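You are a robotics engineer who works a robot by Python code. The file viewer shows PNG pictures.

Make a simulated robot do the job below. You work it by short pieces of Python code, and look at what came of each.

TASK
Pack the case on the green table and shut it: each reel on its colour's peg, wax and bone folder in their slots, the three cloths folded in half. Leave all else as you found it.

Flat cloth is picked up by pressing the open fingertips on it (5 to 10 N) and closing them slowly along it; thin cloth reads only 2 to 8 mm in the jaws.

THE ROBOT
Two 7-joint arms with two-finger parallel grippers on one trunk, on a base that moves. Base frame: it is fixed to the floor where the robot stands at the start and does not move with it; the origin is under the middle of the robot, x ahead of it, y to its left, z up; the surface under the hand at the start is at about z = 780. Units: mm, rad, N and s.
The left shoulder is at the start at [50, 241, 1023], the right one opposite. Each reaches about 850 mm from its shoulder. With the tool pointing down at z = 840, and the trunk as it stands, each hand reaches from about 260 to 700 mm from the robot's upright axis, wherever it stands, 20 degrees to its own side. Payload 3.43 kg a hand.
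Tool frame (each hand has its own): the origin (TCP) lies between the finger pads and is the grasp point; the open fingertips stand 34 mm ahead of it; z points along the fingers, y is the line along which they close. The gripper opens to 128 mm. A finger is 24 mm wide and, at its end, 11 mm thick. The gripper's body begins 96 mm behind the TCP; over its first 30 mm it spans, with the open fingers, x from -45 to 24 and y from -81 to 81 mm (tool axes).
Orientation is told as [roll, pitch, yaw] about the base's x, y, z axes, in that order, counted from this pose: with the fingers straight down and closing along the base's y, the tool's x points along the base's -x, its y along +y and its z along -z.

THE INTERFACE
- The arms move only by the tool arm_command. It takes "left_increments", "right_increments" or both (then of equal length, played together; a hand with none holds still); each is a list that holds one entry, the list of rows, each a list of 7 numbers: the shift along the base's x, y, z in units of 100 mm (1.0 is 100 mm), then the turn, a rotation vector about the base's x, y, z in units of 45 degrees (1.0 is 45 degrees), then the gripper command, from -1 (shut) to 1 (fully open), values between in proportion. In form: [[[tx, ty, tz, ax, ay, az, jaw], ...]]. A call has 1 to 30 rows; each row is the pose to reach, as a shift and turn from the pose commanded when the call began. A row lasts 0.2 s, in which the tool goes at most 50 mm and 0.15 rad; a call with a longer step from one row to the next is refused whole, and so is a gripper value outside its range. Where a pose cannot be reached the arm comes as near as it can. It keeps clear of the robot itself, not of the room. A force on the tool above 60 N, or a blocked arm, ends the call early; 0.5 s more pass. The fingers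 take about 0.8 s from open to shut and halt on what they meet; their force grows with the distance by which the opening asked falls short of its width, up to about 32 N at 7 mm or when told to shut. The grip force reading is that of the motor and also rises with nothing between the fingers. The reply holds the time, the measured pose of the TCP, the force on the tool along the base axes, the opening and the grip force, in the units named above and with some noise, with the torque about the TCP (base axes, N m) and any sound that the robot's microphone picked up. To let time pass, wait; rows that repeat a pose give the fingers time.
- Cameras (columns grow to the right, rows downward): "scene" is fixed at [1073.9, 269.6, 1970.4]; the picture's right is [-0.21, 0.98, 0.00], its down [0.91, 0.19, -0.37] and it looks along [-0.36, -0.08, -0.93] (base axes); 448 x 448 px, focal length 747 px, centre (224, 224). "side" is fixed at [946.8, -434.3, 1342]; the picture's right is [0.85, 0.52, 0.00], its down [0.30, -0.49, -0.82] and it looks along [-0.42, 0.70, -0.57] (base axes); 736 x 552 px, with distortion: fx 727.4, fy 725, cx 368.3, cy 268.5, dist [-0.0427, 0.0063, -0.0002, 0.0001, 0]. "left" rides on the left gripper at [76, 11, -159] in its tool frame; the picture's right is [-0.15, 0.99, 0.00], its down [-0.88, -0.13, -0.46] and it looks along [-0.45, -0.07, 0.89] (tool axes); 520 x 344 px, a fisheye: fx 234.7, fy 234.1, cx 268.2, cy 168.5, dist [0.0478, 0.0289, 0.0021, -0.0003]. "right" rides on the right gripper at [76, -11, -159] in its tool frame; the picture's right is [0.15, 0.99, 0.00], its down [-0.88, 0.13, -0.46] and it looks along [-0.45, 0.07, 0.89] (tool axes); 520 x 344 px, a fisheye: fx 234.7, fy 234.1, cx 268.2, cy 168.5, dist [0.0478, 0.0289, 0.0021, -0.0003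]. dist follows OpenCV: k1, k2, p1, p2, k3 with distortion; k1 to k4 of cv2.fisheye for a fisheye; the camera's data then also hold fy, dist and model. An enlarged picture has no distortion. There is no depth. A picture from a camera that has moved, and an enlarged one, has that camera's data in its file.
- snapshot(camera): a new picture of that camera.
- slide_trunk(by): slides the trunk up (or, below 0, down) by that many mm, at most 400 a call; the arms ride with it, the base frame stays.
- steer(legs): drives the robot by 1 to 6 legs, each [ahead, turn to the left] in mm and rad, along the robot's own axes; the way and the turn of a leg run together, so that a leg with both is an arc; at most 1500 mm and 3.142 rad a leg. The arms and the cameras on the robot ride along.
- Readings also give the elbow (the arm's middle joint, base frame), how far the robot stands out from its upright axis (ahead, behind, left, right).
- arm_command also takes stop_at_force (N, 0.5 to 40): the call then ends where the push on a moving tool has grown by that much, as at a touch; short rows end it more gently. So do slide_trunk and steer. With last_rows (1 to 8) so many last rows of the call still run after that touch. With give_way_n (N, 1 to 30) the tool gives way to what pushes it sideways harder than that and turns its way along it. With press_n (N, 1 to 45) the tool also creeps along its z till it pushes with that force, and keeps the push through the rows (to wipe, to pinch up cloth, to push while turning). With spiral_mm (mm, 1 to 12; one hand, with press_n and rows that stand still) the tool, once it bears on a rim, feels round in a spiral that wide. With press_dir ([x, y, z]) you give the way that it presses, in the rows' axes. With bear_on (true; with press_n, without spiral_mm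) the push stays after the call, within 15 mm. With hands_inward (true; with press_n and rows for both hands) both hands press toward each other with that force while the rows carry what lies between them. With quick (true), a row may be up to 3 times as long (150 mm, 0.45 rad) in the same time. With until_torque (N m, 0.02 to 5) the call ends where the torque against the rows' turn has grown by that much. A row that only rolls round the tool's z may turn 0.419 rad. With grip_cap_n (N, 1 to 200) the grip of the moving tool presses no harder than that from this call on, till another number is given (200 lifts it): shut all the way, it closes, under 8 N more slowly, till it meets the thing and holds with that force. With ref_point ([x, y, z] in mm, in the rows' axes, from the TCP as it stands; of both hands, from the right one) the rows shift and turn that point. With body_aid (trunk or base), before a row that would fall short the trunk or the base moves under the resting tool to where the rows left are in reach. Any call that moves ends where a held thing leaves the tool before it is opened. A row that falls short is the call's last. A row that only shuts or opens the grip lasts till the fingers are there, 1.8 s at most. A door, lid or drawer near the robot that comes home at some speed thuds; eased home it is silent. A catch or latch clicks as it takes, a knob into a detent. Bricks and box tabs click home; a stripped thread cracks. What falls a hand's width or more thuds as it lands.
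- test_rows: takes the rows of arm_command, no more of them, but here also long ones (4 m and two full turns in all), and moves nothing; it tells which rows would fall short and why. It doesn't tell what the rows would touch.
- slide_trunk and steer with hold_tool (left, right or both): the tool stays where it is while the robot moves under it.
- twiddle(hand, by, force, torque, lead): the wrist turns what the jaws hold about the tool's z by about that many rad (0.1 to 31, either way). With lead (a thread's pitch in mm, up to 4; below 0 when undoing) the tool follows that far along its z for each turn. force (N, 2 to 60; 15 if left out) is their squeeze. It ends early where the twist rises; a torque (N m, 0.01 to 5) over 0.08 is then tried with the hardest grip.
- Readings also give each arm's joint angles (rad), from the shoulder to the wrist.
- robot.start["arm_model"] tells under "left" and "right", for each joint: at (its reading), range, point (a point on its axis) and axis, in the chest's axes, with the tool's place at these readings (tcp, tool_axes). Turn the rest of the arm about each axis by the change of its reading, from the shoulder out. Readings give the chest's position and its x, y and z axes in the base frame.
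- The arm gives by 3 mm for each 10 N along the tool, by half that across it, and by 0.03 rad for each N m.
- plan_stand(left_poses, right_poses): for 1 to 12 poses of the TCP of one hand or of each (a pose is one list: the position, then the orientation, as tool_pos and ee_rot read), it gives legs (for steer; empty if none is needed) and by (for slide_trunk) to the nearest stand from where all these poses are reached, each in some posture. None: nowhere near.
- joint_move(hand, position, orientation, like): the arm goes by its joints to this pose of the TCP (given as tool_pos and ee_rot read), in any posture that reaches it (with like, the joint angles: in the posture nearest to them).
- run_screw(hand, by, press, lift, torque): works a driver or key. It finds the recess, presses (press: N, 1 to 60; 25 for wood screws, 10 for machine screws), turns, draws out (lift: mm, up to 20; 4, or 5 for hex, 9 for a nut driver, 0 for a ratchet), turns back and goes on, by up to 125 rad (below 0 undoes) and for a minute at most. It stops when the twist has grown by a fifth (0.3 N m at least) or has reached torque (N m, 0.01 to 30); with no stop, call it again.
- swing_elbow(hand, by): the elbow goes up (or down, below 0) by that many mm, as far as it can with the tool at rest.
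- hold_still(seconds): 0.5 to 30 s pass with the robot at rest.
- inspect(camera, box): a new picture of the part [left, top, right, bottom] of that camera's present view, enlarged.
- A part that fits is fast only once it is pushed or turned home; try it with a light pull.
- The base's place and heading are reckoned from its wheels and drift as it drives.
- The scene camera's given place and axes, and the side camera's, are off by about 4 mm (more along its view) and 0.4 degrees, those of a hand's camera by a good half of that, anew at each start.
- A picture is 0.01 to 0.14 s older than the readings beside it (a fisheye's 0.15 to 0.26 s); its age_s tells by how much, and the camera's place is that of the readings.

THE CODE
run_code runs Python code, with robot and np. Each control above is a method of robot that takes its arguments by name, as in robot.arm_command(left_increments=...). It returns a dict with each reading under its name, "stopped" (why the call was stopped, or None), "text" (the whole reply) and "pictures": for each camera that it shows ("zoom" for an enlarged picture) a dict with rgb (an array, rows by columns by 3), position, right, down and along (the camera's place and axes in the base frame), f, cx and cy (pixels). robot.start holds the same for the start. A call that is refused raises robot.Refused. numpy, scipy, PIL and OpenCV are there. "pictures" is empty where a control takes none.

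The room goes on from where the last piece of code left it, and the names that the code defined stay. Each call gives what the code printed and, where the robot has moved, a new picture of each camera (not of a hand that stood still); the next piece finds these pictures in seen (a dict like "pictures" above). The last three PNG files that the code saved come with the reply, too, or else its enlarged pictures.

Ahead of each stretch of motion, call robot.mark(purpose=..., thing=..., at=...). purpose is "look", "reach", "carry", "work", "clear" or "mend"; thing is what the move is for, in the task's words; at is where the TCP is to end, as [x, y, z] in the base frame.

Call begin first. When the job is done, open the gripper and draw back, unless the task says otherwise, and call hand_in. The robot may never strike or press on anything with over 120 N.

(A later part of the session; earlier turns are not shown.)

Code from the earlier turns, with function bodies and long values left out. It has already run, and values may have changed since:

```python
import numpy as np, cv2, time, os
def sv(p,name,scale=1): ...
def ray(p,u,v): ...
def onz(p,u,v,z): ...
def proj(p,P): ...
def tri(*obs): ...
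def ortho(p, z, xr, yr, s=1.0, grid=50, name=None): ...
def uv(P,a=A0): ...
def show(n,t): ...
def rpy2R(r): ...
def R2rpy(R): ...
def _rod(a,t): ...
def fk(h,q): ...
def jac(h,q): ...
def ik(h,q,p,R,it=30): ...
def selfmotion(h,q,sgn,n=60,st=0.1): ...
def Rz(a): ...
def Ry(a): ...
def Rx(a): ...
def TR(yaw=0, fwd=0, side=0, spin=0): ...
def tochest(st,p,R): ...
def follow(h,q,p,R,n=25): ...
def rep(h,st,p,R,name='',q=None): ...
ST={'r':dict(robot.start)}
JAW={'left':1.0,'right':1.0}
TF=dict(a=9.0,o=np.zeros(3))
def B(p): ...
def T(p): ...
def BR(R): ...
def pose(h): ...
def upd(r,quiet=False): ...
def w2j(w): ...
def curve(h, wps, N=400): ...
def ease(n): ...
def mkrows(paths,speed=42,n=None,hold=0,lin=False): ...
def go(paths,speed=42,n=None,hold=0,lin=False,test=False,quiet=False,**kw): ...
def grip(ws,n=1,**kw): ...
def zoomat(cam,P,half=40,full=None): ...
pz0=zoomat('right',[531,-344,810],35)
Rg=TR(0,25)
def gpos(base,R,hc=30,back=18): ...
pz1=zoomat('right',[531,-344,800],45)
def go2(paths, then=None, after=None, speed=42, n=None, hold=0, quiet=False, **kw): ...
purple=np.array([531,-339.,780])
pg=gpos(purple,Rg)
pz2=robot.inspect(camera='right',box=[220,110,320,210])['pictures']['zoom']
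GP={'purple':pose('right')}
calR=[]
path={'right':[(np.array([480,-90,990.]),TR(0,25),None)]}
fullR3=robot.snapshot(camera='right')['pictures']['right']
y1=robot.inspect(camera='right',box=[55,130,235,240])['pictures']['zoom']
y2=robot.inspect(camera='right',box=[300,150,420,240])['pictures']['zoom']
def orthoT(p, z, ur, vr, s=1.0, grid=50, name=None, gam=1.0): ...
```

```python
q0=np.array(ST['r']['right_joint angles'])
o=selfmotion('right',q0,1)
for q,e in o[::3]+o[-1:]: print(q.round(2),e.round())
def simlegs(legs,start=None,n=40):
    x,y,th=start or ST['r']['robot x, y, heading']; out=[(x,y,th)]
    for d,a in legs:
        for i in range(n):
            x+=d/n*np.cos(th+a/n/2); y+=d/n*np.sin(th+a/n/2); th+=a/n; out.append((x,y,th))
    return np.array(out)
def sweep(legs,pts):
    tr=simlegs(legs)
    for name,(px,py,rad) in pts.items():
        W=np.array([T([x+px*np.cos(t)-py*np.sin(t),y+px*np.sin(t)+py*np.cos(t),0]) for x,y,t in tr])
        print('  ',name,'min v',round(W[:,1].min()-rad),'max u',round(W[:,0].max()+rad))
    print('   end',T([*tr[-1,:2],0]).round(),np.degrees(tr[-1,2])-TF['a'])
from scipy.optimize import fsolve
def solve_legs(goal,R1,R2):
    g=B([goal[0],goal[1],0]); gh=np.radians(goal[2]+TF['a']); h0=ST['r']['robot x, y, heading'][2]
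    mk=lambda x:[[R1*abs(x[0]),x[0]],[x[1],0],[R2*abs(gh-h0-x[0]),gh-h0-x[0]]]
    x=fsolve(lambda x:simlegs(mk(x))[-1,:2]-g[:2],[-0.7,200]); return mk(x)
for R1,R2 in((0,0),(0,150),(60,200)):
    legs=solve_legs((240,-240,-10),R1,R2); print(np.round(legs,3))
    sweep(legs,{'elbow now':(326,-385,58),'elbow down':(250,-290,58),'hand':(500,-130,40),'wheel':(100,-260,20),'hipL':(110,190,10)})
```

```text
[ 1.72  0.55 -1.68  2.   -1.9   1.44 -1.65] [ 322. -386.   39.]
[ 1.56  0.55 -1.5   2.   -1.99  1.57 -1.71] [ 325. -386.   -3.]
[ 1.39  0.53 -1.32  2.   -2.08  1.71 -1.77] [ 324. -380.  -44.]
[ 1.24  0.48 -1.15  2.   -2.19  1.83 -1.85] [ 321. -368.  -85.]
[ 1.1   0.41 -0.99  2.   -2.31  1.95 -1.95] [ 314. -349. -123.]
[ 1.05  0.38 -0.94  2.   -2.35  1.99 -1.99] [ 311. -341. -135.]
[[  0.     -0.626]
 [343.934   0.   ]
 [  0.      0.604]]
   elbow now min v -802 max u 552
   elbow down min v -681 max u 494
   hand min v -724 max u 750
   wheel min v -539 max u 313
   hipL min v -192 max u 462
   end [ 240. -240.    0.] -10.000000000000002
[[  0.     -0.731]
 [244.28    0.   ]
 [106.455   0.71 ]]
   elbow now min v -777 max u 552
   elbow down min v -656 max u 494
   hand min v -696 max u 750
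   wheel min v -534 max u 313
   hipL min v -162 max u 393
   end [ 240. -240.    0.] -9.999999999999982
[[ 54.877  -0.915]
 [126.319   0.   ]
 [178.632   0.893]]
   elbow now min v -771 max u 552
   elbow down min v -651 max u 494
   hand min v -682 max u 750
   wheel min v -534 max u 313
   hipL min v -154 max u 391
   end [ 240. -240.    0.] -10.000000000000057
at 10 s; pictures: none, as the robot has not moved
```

```python
def gm(p,g=0.6): return (255*((p['rgb'] if isinstance(p,dict) else p)/255.)**g).astype(np.uint8)
def over(p,polys,s=1,g=0.6):
    im=cv2.resize(gm(p,g),None,fx=s,fy=s,interpolation=cv2.INTER_CUBIC)
    for P,col in polys:
        q=(proj(p,P)+0.5)*s-0.5
        if len(q)==1: cv2.circle(im,tuple(q[0].round().astype(int)),3,col,-1)
        else: cv2.polylines(im,[(q*16).round().astype(np.int32)],False,col,1,cv2.LINE_AA,4)
    return im
polys=[]
for x,col in((50,(255,0,0)),(100,(0,255,0)),(150,(0,128,255))):
    polys.append(([[x,-200,760],[x,-130,760],[x,130,760],[x,200,760]],col))
for y in(-200,-60,60,200): polys.append(([[0,y,760],[150,y,760]],(255,255,0)))
h1=robot.inspect(camera='side',box=[0,130,280,480])['pictures']['zoom']; sv(over(h1,polys,1.3),'a.png')
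h2=robot.inspect(camera='left',box=[20,0,330,120])['pictures']['zoom']; sv(over(h2,polys,1.6),'b.png')
h3=robot.inspect(camera='scene',box=[90,0,320,130])['pictures']['zoom']; sv(over(h3,polys,1.8),'c.png')
```

```text
at 10 s; pictures: a.png, b.png, c.png
```

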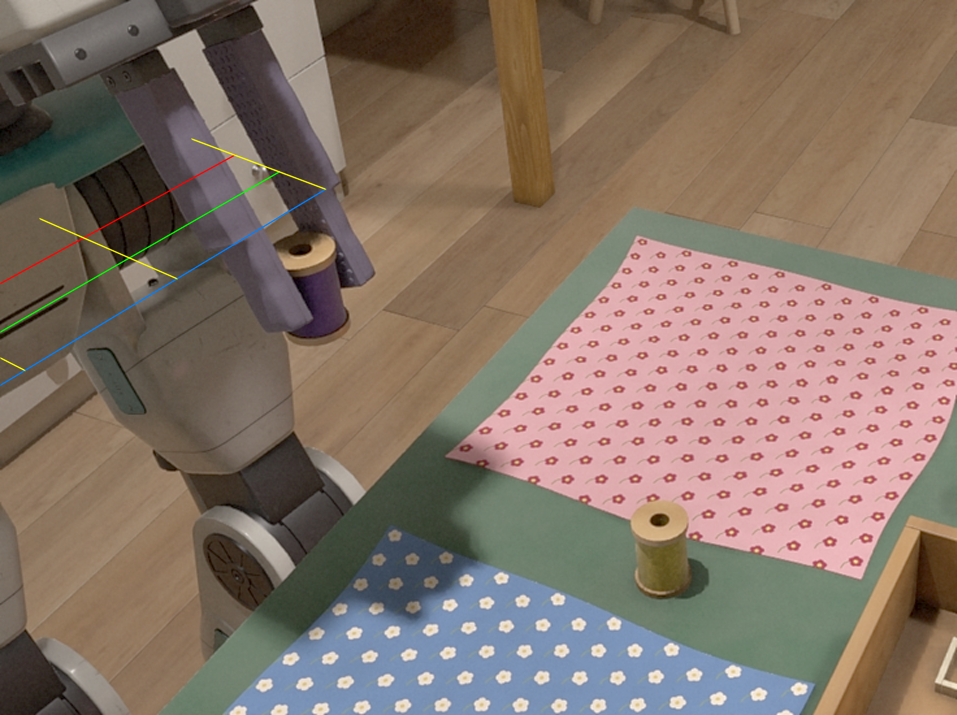

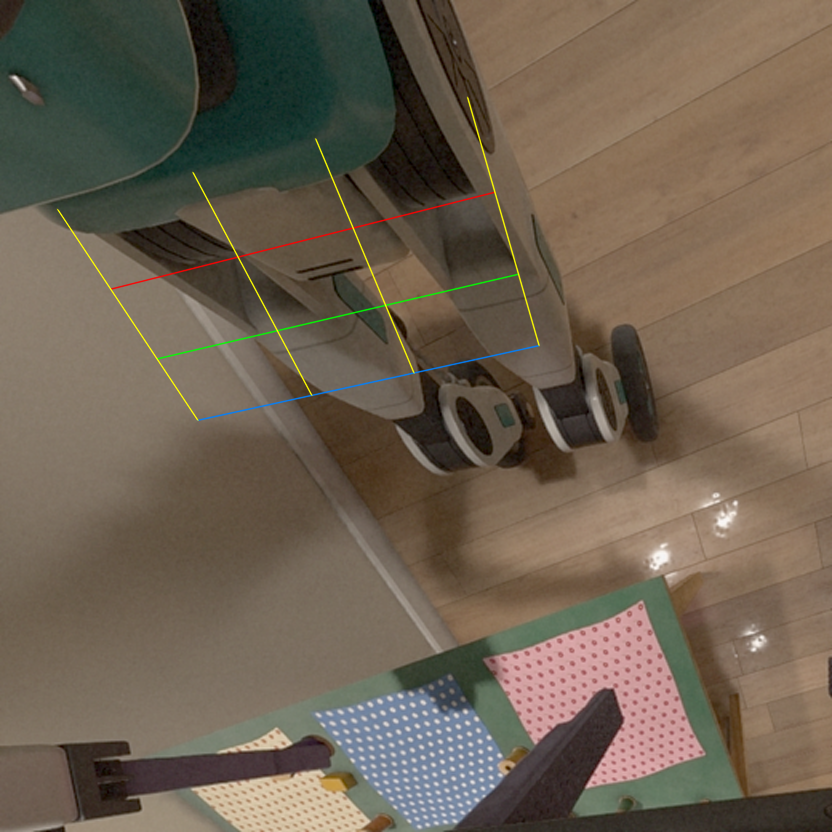

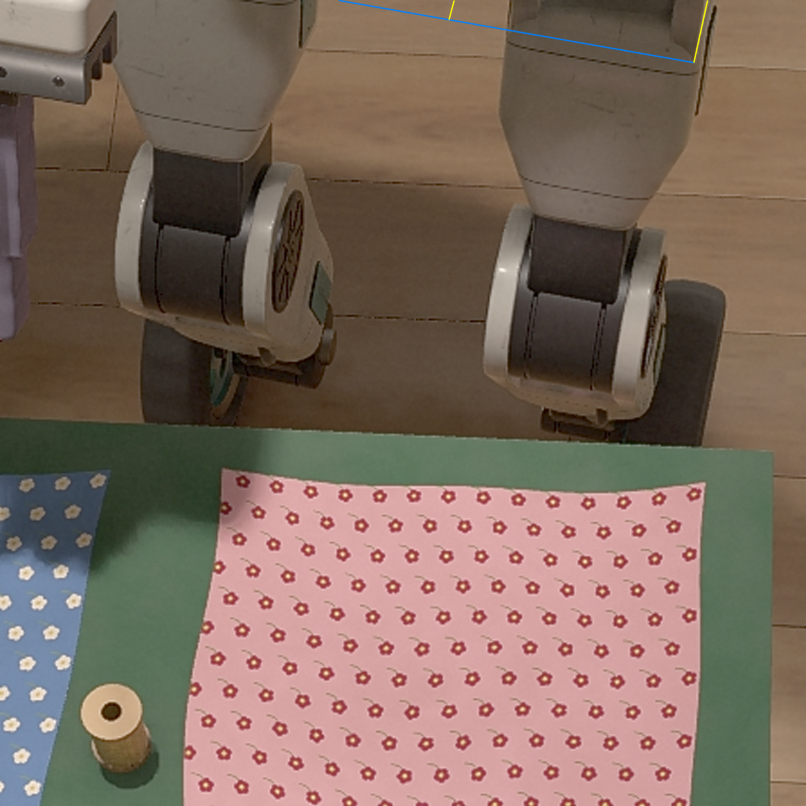

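```python
def pr(n,t): print(n,t[0].round(),np.round(t[1],1))
pr('thigh top inner L',tri((h1,143/1.3,316/1.3),(h2,455/1.6,293/1.6),(h3,515/1.8,35/1.8)))
pr('thigh bottom inner L',tri((h1,232/1.3,472/1.3),(h2,538/1.6,388/1.6),(h3,535/1.8,216/1.8)))
pr('pelvis slot',tri((h1,64/1.3,287/1.3),(h2,353/1.6,259/1.6)))
pr('pelvis top corner',tri((h1,66/1.3,187/1.3),(h2,333/1.6,178/1.6)))
for st in [(270,-190,-15,1188),(260,-200,-20,1188),(280,-200,-12,1188)]:
    print(st)
    rep('left',st,(888,-406,850),TR(-30,25),'peg4')
    rep('left',st,(888,-406,900),TR(-30,25),'peg4 hover')
    rep('left',st,(803,153,826),TR(10,25),'red')
    rep('left',st,(609,-103,826),TR(-20,25),'yellow')
    rep('left',st,(648,-420,826),TR(-50,25),'orange')
    rep('right',st,(830,-348,850),TR(10,25),'purple peg',q0)
    rep('right',st,(648,-420,826),TR(10,25),'orange',q0)
    rep('right',st,(555,-420,820),TR(0,0),'wax',q0)
    rep('right',st,(567,-646,810),TR(0,0,10,-90),f'cream')
    rep('right',st,(790,-655,850),TR(0,20,10,-90),f'lay')
    rep('left',st,(567,-506,810),TR(0,0,25,-90),f'cream')
    rep('left',st,(790,-515,850),TR(0,20,25,-90),f'lay')
```

```text
thigh top inner L [ 60.  86. 666.] [11.6  7.6 17.3]
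thigh bottom inner L [ 92. 101. 514.] [ 7.6  3.5 11. ]
pelvis slot [ 53.  32. 734.] [0.8 0.8]
pelvis top corner [ 34.  73. 787.] [5.9 5.9]
(270, -190, -15, 1188)
peg4 left [ 1.49 -0.14 -1.98  0.73  1.52 -0.9   0.73] elbow [ 657. -109. 1155.] lowest [ 583. -151. 1037.] d 584.0
peg4 hover left [ 1.59 -0.11 -1.96  0.82  1.56 -0.97  0.75] elbow [ 663.  -99. 1187.] lowest [ 591. -152. 1049.] d 576.0
red left [ 1.79  1.46 -2.32  1.97  0.9  -0.88  1.26] elbow [ 510.  312. 1186.] lowest [457.  57. 888.] d 372.0
yellow left FAIL 5 0.01 [ 1.48  0.78 -2.26  2.51  0.45 -1.35  1.93]
orange left [ 1.57 -0.08 -2.05  1.62  1.06 -0.94  1.35] elbow [ 667.  -90. 1179.] lowest [ 458. -100.  917.] d 450.0
purple peg right [ 1.48  0.25 -1.85  1.38 -1.94  0.95 -2.28] elbow [ 533. -572. 1155.] lowest [ 468. -468.  963.] d 497.0
orange right [ 1.49  0.75 -2.02  2.14 -2.36  1.   -1.9 ] elbow [ 435. -688. 1160.] lowest [ 303. -531.  896.] d 329.0
wax right [ 1.49  0.7  -1.97  2.14 -1.88  1.23 -1.9 ] elbow [ 446. -680. 1161.] lowest [ 349. -610.  948.] d 327.0
cream right [ 1.62  1.1  -2.12  1.92 -1.89  1.19 -0.91] elbow [ 337. -736. 1185.] lowest [ 287. -612.  934.] d 383.0
lay right [ 1.55  0.74 -1.94  1.34 -1.83  0.94 -1.11] elbow [ 438. -688. 1176.] lowest [ 426. -583.  974.] d 502.0
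cream left [ 1.45 -0.26 -2.    1.35  1.34 -0.75  0.45] elbow [ 637. -140. 1144.] lowest [ 471. -134.  940.] d 502.0
lay left [ 1.46 -0.29 -1.97  0.83  1.38 -0.77  0.08] elbow [ 633. -147. 1149.] lowest [ 572. -155. 1027.] d 575.0
(260, -200, -20, 1188)
peg4 left [ 1.53  0.04 -2.01  0.92  1.47 -0.88  0.84] elbow [ 679. -102. 1168.] lowest [ 578. -162. 1011.] d 565.0
peg4 hover left [ 1.63  0.07 -1.98  0.99  1.52 -0.95  0.84] elbow [ 682.  -93. 1198.] lowest [ 588. -164. 1024.] d 556.0
red left [ 1.88  1.64 -2.37  1.97  0.9  -0.9   1.15] elbow [ 492.  302. 1172.] lowest [ 490.  303. 1167.] d 370.0
yellow left FAIL 27 0.06 [ 1.49  0.94 -2.32  2.51  0.38 -1.34  1.92]
orange left [ 1.58  0.06 -2.06  1.72  1.01 -0.96  1.41] elbow [ 681.  -97. 1181.] lowest [ 459. -105.  907.] d 429.0
purple peg right [ 1.45  0.08 -1.82  1.19 -1.89  0.95 -2.41] elbow [ 512. -553. 1147.] lowest [ 460. -469.  987.] d 528.0
orange right [ 1.49  0.59 -1.99  2.02 -2.29  0.98 -1.95] elbow [ 421. -682. 1157.] lowest [ 301. -532.  900.] d 357.0
wax right [ 1.49  0.55 -1.94  2.03 -1.82  1.24 -1.96] elbow [ 431. -674. 1158.] lowest [ 341. -600.  946.] d 357.0
cream right [ 1.6   0.91 -2.09  1.82 -1.84  1.19 -0.92] elbow [ 335. -734. 1185.] lowest [ 285. -617.  937.] d 406.0
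lay right [ 1.53  0.55 -1.92  1.19 -1.77  0.94 -1.18] elbow [ 432. -674. 1170.] lowest [ 420. -585.  992.] d 528.0
cream left [ 1.48 -0.13 -2.01  1.46  1.27 -0.75  0.55] elbow [ 655. -148. 1151.] lowest [ 461. -142.  926.] d 481.0
lay left [ 1.51 -0.12 -2.    1.01  1.31 -0.76  0.22] elbow [ 657. -146. 1161.] lowest [ 540. -180.  993.] d 554.0
(280, -200, -12, 1188)
peg4 left [ 1.49 -0.18 -1.98  0.75  1.51 -0.9   0.74] elbow [ 657. -109. 1155.] lowest [ 585. -149. 1035.] d 583.0
peg4 hover left [ 1.59 -0.14 -1.95  0.83  1.55 -0.96  0.75] elbow [ 664.  -99. 1187.] lowest [ 594. -149. 1047.] d 574.0
red left [ 1.77  1.4  -2.3   1.95  0.91 -0.87  1.24] elbow [ 508.  308. 1188.] lowest [458.  53. 889.] d 374.0
yellow left FAIL 7 0.02 [ 1.47  0.76 -2.26  2.51  0.44 -1.35  1.9 ]
orange left [ 1.57 -0.11 -2.05  1.63  1.05 -0.94  1.35] elbow [ 667.  -90. 1178.] lowest [ 454. -103.  915.] d 447.0
purple peg right [ 1.49  0.33 -1.86  1.48 -1.99  0.97 -2.18] elbow [ 554. -588. 1160.] lowest [ 480. -489.  955.] d 477.0
orange right [ 1.48  0.8  -2.04  2.21 -2.42  1.04 -1.81] elbow [ 458. -698. 1159.] lowest [ 312. -555.  899.] d 309.0
wax right [ 1.49  0.75 -1.99  2.22 -1.92  1.24 -1.81] elbow [ 471. -689. 1160.] lowest [ 365. -628.  952.] d 307.0
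cream right [ 1.63  1.2  -2.15  2.01 -1.94  1.2  -0.86] elbow [ 345. -750. 1185.] lowest [ 286. -634.  941.] d 360.0
lay right [ 1.57  0.85 -1.96  1.48 -1.89  0.95 -1.02] elbow [ 446. -708. 1180.] lowest [ 431. -587.  957.] d 478.0
cream left [ 1.45 -0.3  -2.    1.37  1.33 -0.75  0.45] elbow [ 638. -140. 1145.] lowest [ 481. -131.  939.] d 499.0
lay left [ 1.46 -0.32 -1.98  0.85  1.36 -0.77  0.09] elbow [ 634. -147. 1149.] lowest [ 577. -152. 1027.] d 572.0
at 10 s; pictures: none, as the robot has not moved
```

```python
pc=np.array([555,25,960.]); Rc=TR(20,25)
path={'right':[(pc,Rc,None)]}
q,a,b=follow('right',q0,pc-[0,0,1188],Rc); e=fk('right',q)[2][3]; print(q.round(2),e.round())
legs=solve_legs((255,-200,-18),60,200); print(np.round(legs,3))
sweep(legs,{'elbow':(e[0],e[1],58),'hand':(560,-55,40),'hipL':(80,200,0),'lefthand':(443,351,90)})
robot.mark(purpose='carry',thing='purple reel',at=B([790,-348,960]).round().tolist())
go(path); print(ST['r']['stands out'])
e=ST['r']['right_elbow']; sweep(legs,{'elbow':(e[0]+5,e[1],58)})
```

```text
[ 1.66  0.22 -1.73  1.51 -1.84  1.19 -2.12] [ 356. -288.   25.]
[[ 35.661  -0.594]
 [210.008   0.   ]
 [ 86.655   0.433]]
   elbow min v -672 max u 563
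   hand min v -617 max u 811
   hipL min v -64 max u 393
   lefthand min v -290 max u 875
   end [ 255. -200.    0.] -18.000000000000064
t 12.0 stopped: None base [-5.0, 0.8, 0.004] chest [-0.0, 0.0, 1187.8]
  left T [ 492.4  277.4 1095.6] rot [ 0.2 -0.1 -0.1] F [-0.3, 1.8, -0.4] w 128.0 g 0.1 elb [ 264.  467. 1282.] q [ 2.22  1.06 -1.96  1.7   1.89 -1.72  0.6 ]
  right T [552.2 -61.  959.6] rot [ -0.3 -25.   20. ] F [0.4, -1.7, 0.7] w 27.5 g 17.0 elb [ 307. -338. 1212.] q [ 1.66  0.21 -1.73  1.5  -1.85  1.19 -2.11]
   ["right joints allow a turn about the tool's z of: [5.76, -0.873]"]
[590.0, 280.0, 570.0, 350.0]
   elbow min v -673 max u 568
   end [ 255. -200.    0.] -18.000000000000064
at 12 s; pictures: scene, right, side
```

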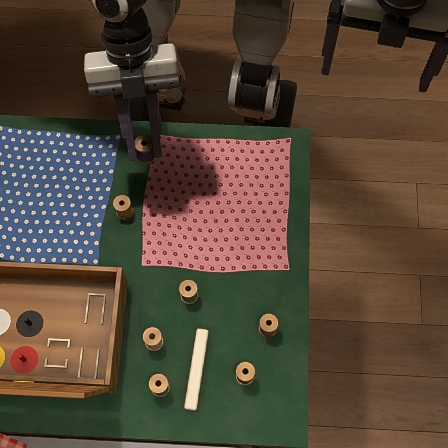

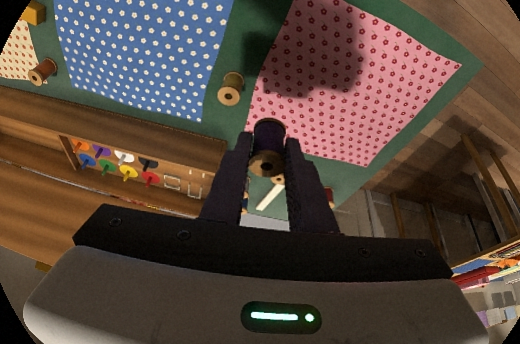

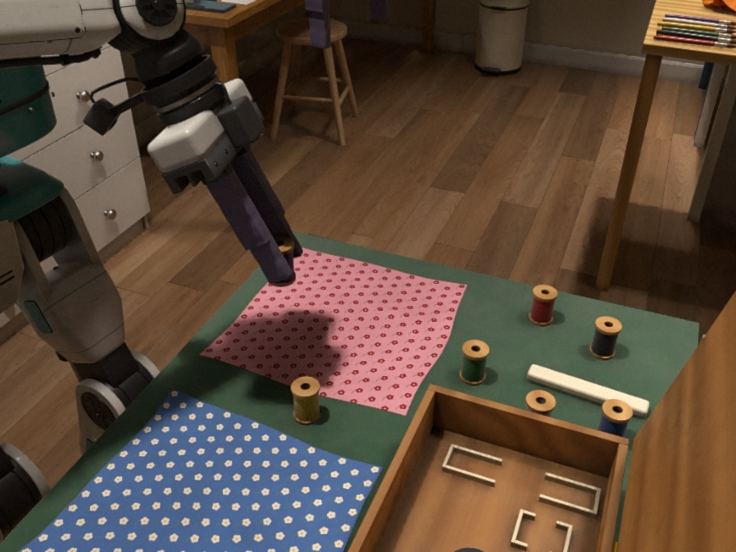

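```python
fullR4=robot.snapshot(camera='right')['pictures']['right']
x1=robot.inspect(camera='right',box=[55,120,175,200])['pictures']['zoom']
x2=robot.inspect(camera='right',box=[50,0,240,140])['pictures']['zoom']
x3=robot.inspect(camera='right',box=[260,0,470,170])['pictures']['zoom']
x4=robot.inspect(camera='right',box=[0,60,120,280])['pictures']['zoom']
inh0=robot.inspect(camera='right',box=[220,110,320,210])['pictures']['zoom']
upd(robot.steer(legs=[[float(a),float(b)] for a,b in legs]))
print(ST['r']['stands out'])
sv(x1,'a.png',2)
fullR5=robot.snapshot(camera='right')['pictures']['right']
v1=robot.inspect(camera='right',box=[190,60,350,200])['pictures']['zoom']; sv(v1,'b.png',2)
orthoT(fullR5,803,(600,1000),(-800,50),1.4,name='c.png');
```

```text
t 17.0 stopped: None base [298.3, -160.6, -0.141] chest [298.2, -158.7, 1187.8]
  left T [ 796.     2.4 1095.4] rot [ 0.2 -0.1 -8.1] F [-0.7, 0.4, 0.0] w 128.0 g 0.1 elb [ 597.  222. 1282.] q [ 2.21  1.06 -1.96  1.7   1.89 -1.72  0.6 ]
  right T [ 807.8 -342.   959.9] rot [ -0.3 -25.   11.9] F [2.1, -1.7, -0.6] w 27.5 g 17.6 elb [ 527. -582. 1212.] q [ 1.66  0.21 -1.73  1.5  -1.85  1.2  -2.11]
[590.0, 280.0, 570.0, 350.0]
at 17 s; pictures: scene, right, left, side, a.png, b.png, c.png
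```

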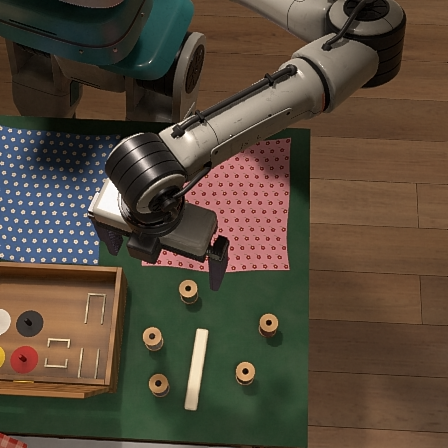

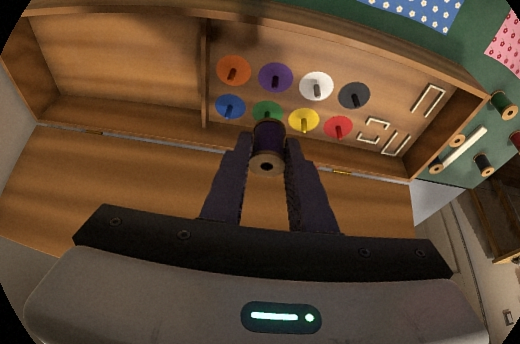

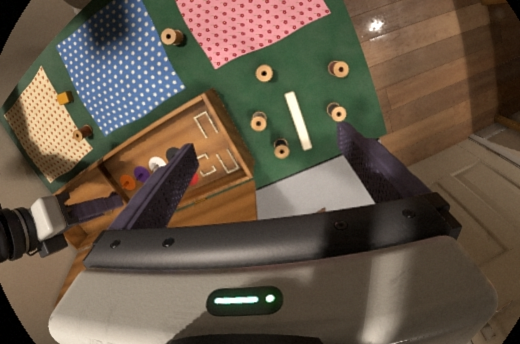

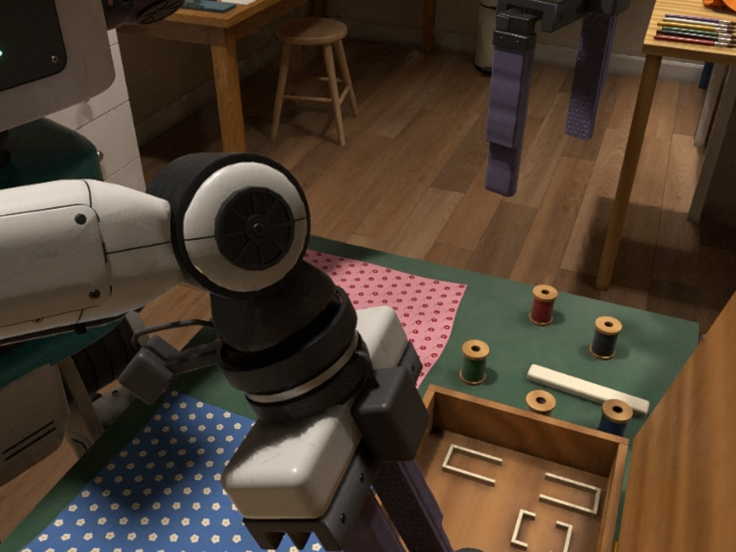

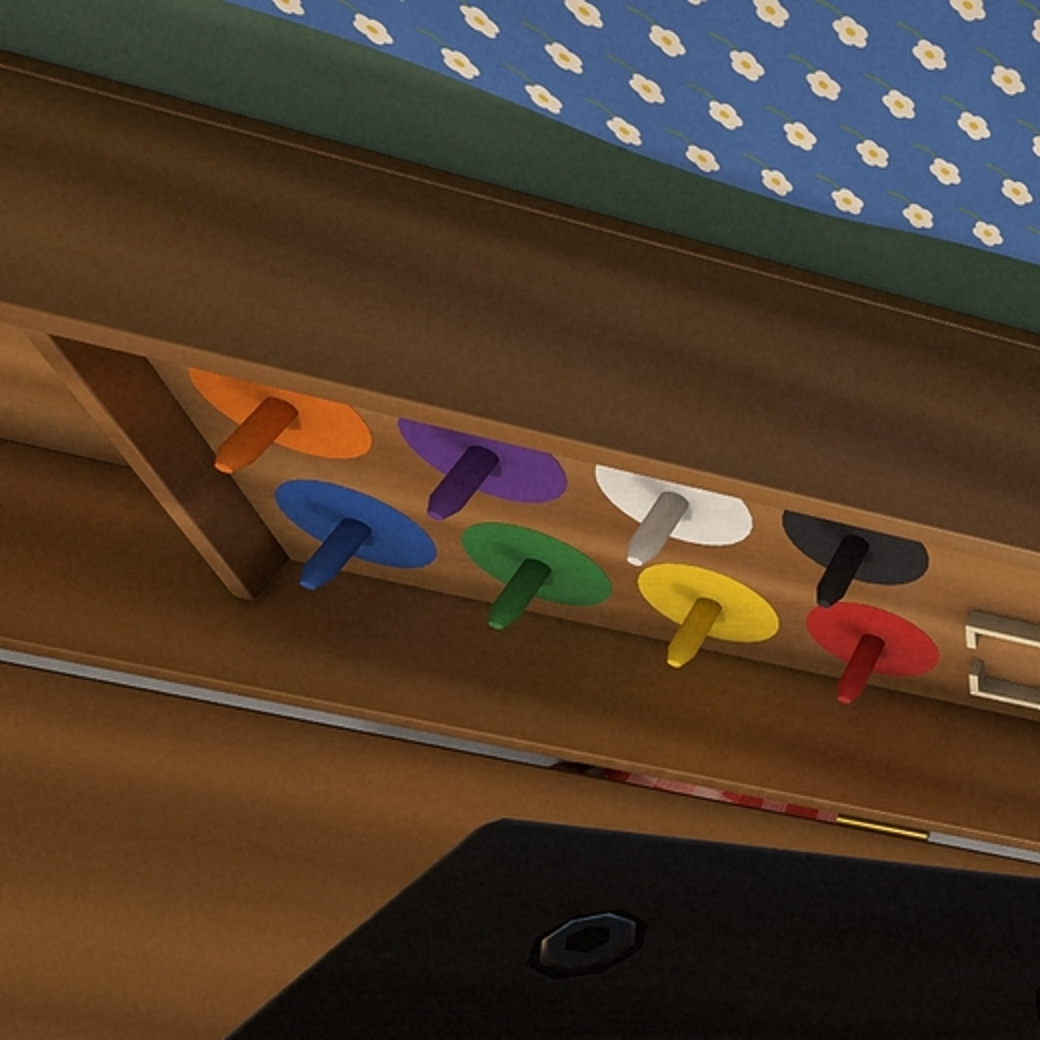

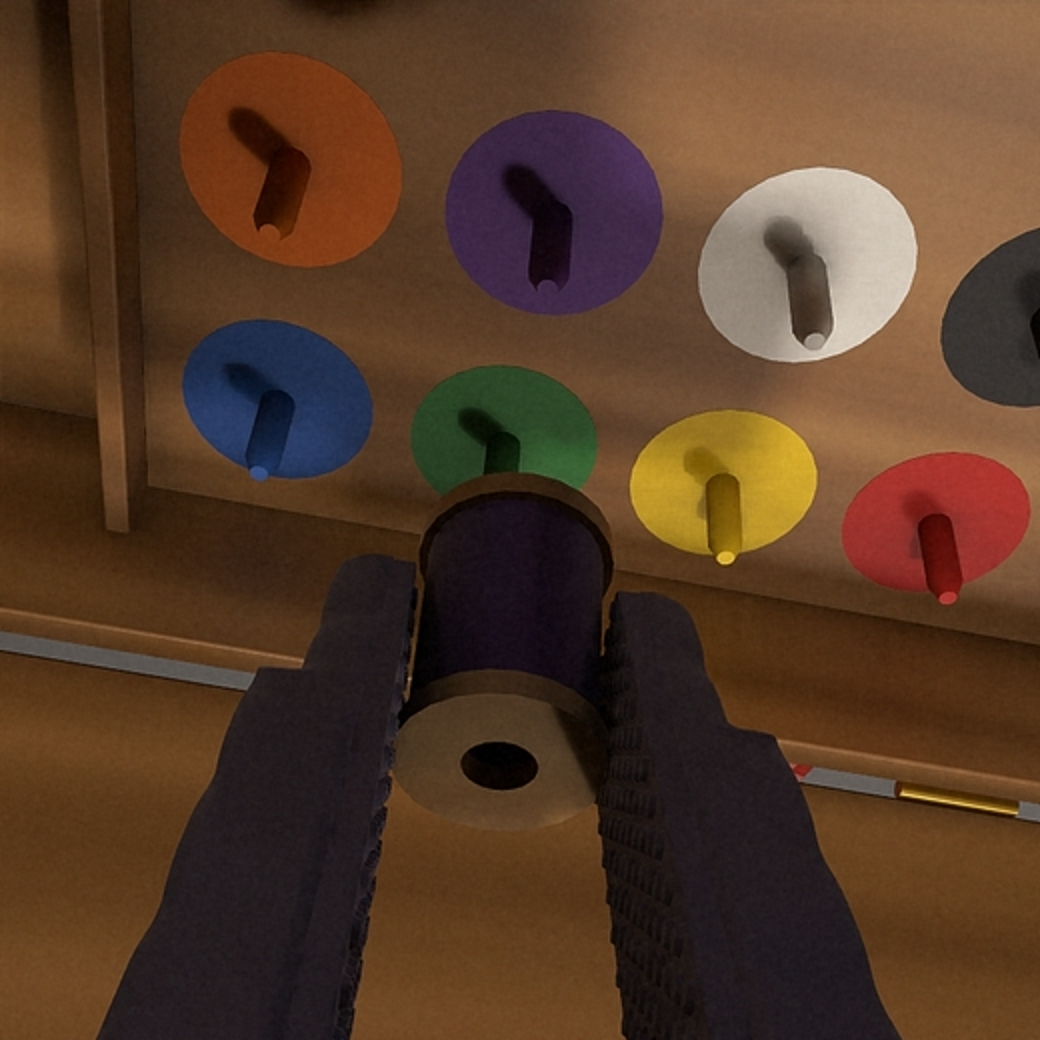

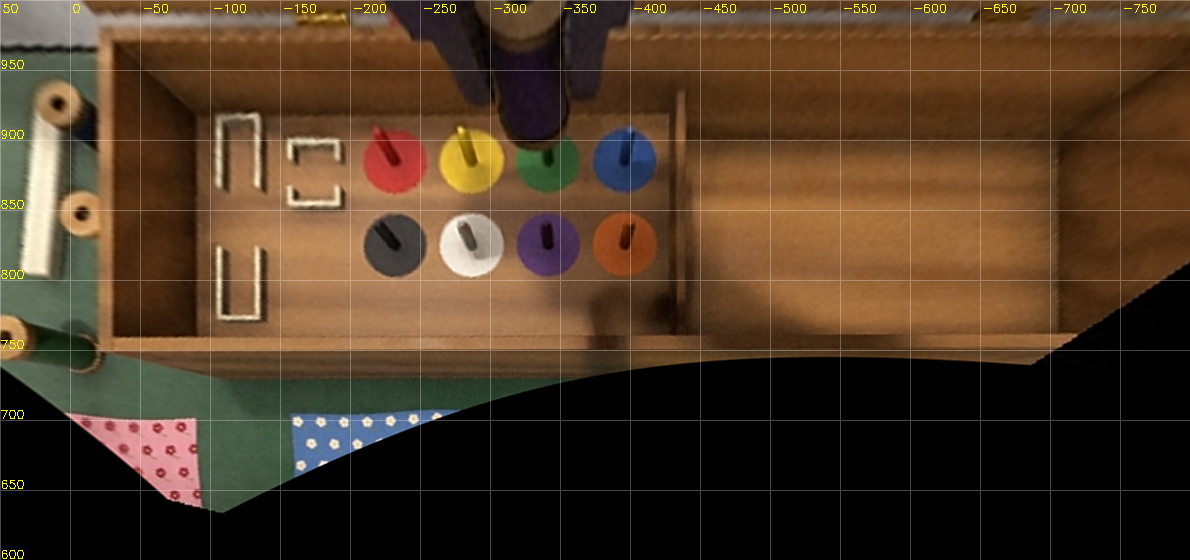

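```python
def px(p,u,v,s=2): return (p,(u+0.5)/s-0.5,(v+0.5)/s-0.5)
def showT(n,t): print(n,'T',T(t[0]).round(1),np.round(t[1],1))
tips0=dict(orange=(224,468),purple=(436,515),white=(635,561),black=(824,603),blue=(308,585),green=(496,625),yellow=(675,664),red=(844,700))
tips1=dict(orange=(269,233),purple=(547,288),white=(813,341),blue=(259,473),yellow=(725,557),red=(948,598))
for k in tips1: showT(k,tri(px(x1,*tips0[k]),px(v1,*tips1[k])))
fullL5=robot.snapshot(camera='left')['pictures']['left']
l1=robot.inspect(camera='left',box=[110,100,250,210])['pictures']['zoom']; sv(gm(l1,0.8),'a.png',2)
l2=robot.inspect(camera='left',box=[235,45,365,175])['pictures']['zoom']; sv(gm(l2,0.8),'b.png',2)
l3=robot.inspect(camera='left',box=[40,10,200,170])['pictures']['zoom']
inh=robot.inspect(camera='right',box=[220,110,320,210])['pictures']['zoom']; sv(gm(inh,0.6),'c.png',2)
v2=robot.inspect(camera='right',box=[320,60,520,200])['pictures']['zoom']
v3=robot.inspect(camera='right',box=[0,0,220,260])['pictures']['zoom']
print(inh['cx'],inh['cy'],inh['f'],inh['rgb'].shape)
```

```text
orange T [ 819.  -395.6  836.3] [2.4 2.4]
purple T [ 819.1 -342.6  835.9] [2.3 2.3]
white T [ 819.2 -289.7  835.9] [1.9 1.9]
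blue T [ 876.  -395.   837.4] [2.3 2.3]
yellow T [ 876.6 -289.3  836.8] [1.6 1.6]
red T [ 876.6 -236.3  836.8] [1.6 1.6]
250.2 305.2 1184.2 (520, 520, 3)
at 17 s; pictures: a.png, b.png, c.png
```

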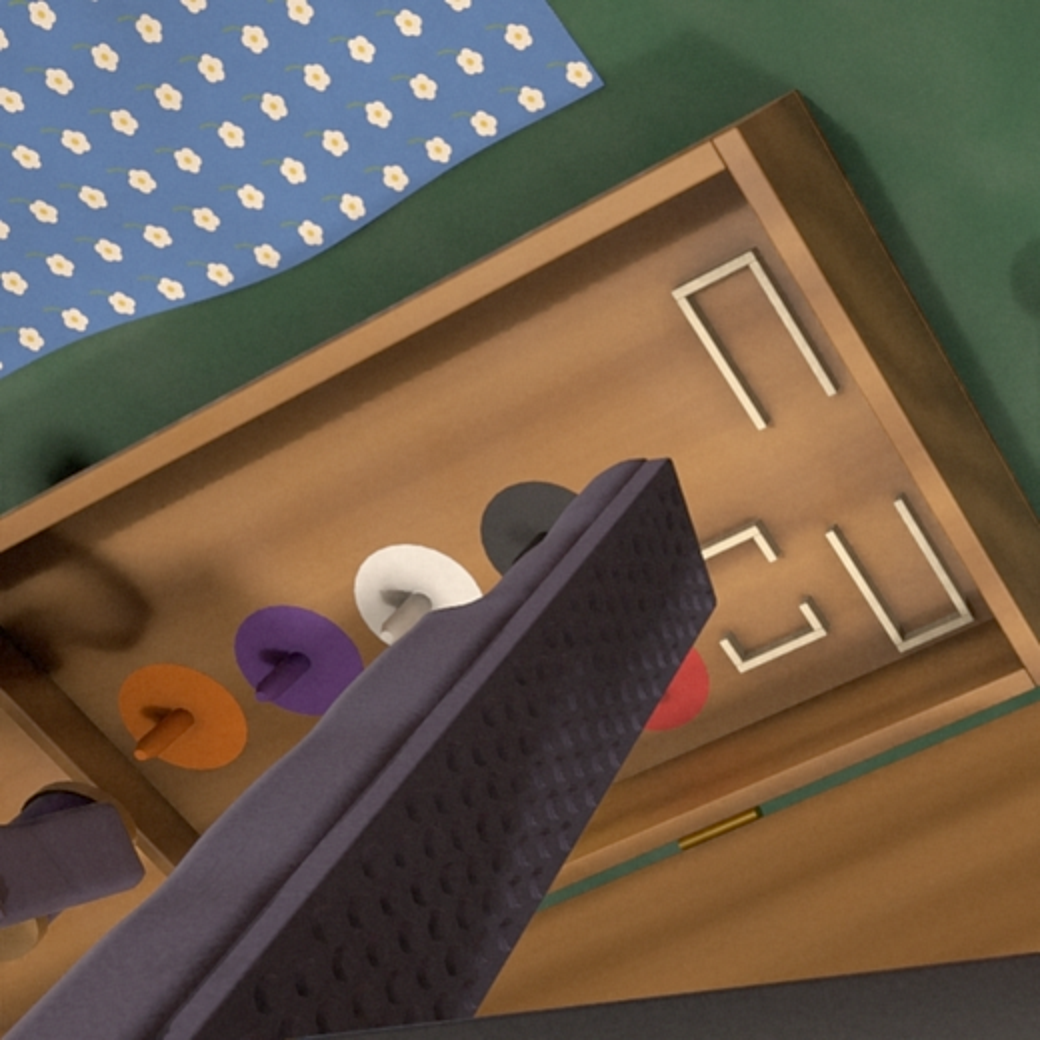

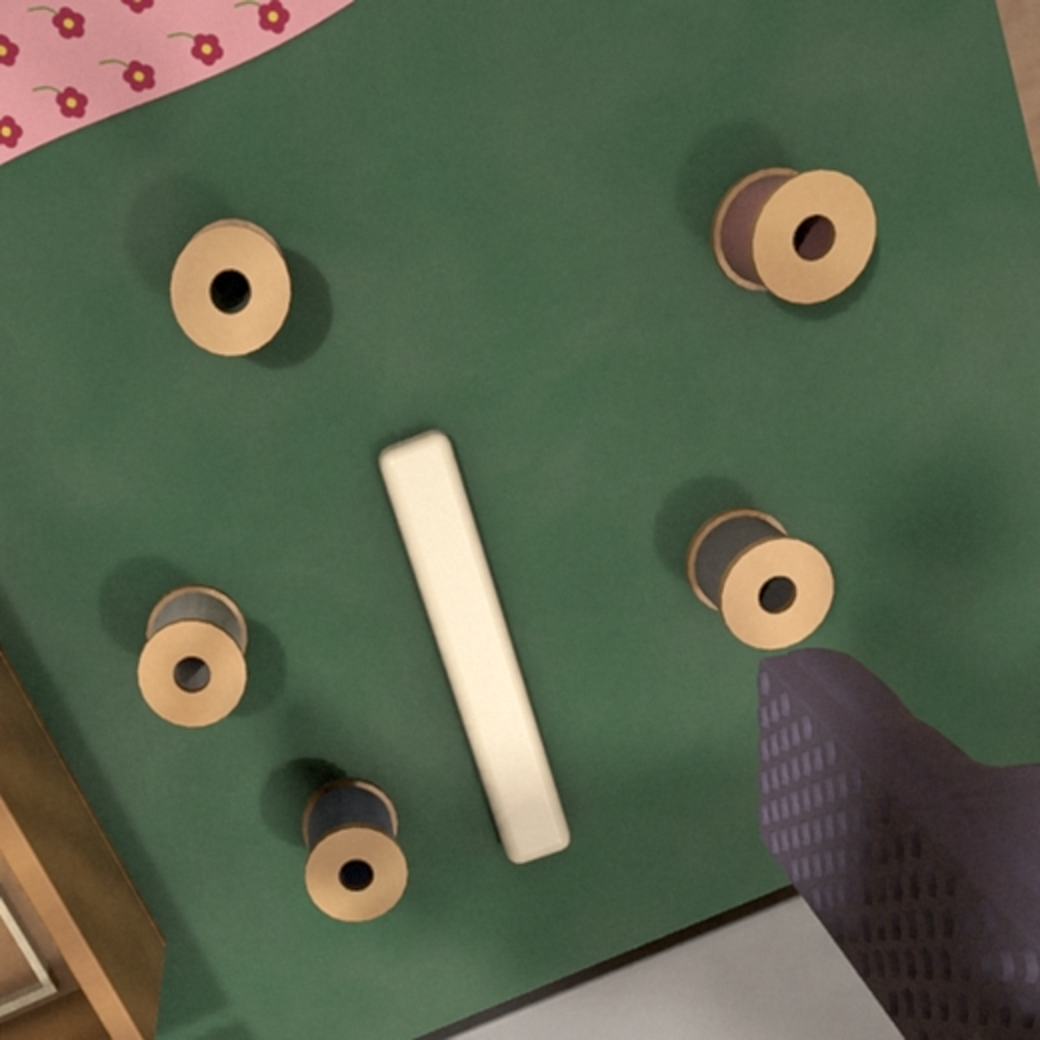

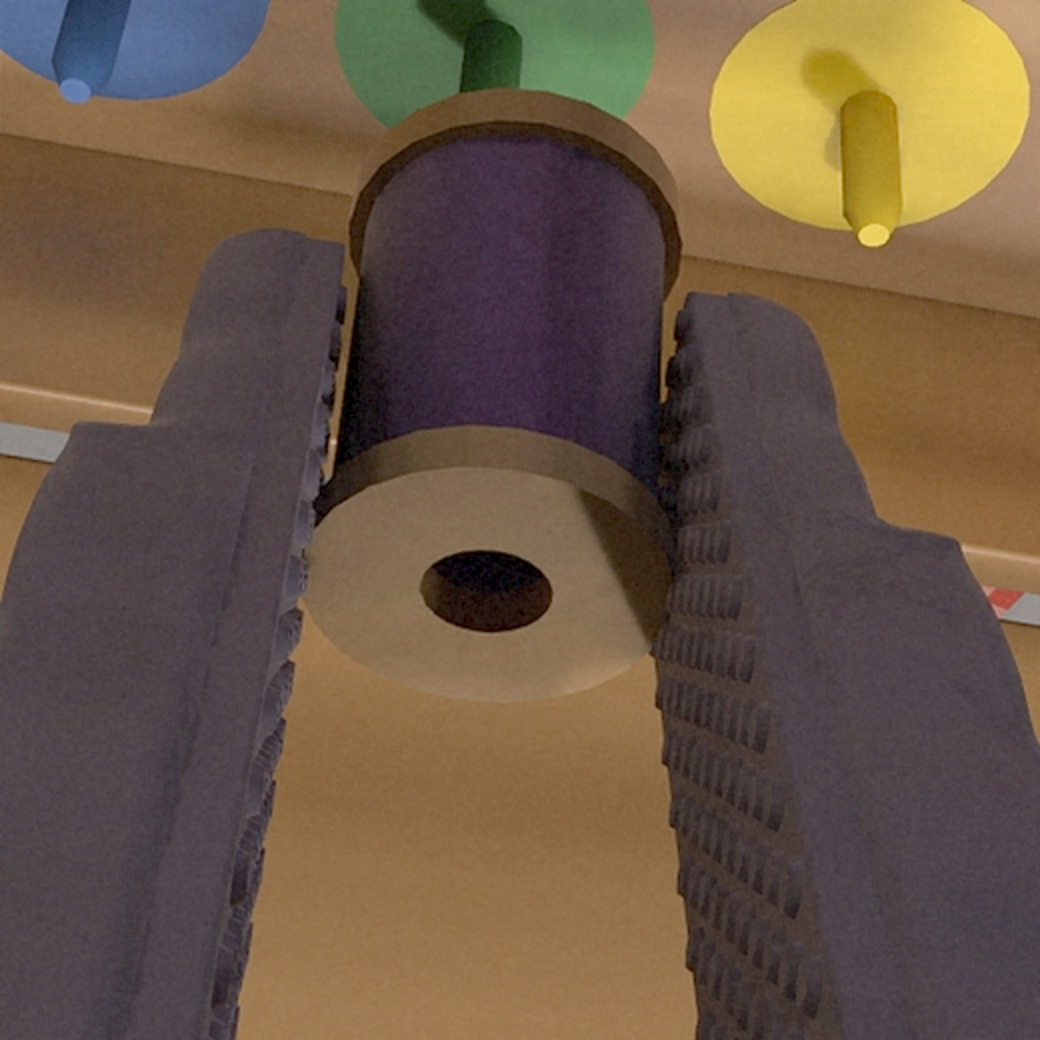

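```python
show('purple top 3 views',tri((pz0,273.5,295),(pz1,273.5,356),px(pz2,486,590)))
show('purple top 2 views',tri((pz1,273.5,356),px(pz2,486,590)))
top=onz(*px(pz2,486,590),824.4); p,R=GP['purple']; offT=R.T@(top-p); print('top',top.round(2),'in tool',offT.round(2))
HR=44.0
def tcp_for(bottom,R,offT): return np.array(bottom)+[0,0,HR]-R@offT
Rp=Rz(11.9)@TR(0,25)
peg=onz(*px(v1,547,288),835); print(T(peg))
tgt=tcp_for(peg+[0,0,22],Rp,offT)
robot.mark(purpose='carry',thing='purple reel',at=(tgt-[0,0,52]).round().tolist())
go({'right':[(tgt,Rp,None)]},speed=30,hold=1)
v4=robot.inspect(camera='right',box=[190,60,350,200])['pictures']['zoom']; sv(gm(v4,0.7),'a.png',2)
v5=robot.inspect(camera='right',box=[225,70,315,160])['pictures']['zoom']; sv(gm(v5,0.7),'b.png',2)
```

```text
purple top 3 views [ 531.2 -340.1  824.1] uv [ 471.5 -419.   824.1] [0.6 0.1 0.6]
purple top 2 views [ 534.5 -339.7  820.8] uv [ 474.8 -419.2  820.8] [0.1 0.1]
top [ 530.01 -339.91  824.4 ] in tool [-5.27 -1.09  4.12]
[ 821.82172603 -341.03472798  835.        ]
t 18.1 stopped: None base [298.4, -160.7, -0.139] chest [298.5, -158.8, 1187.8]
  left T [ 796.2    2.5 1095.4] rot [ 0.2 -0.1 -8.1] F [-0.4, 0.6, -0.2] w 128.0 g 0.0 elb [ 597.  222. 1282.] q [ 2.21  1.06 -1.96  1.7   1.89 -1.72  0.6 ]
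  right T [ 815.4 -340.4  902. ] rot [ -0.3 -25.   11.9] F [1.3, -2.5, 0.6] w 27.5 g 17.9 elb [ 532. -573. 1181.] q [ 1.56  0.18 -1.79  1.44 -1.94  1.11 -2.1 ]
   ["right joints allow a turn about the tool's z of: [5.585, -0.873]"]
at 18 s; pictures: scene, right, side, a.png, b.png
```

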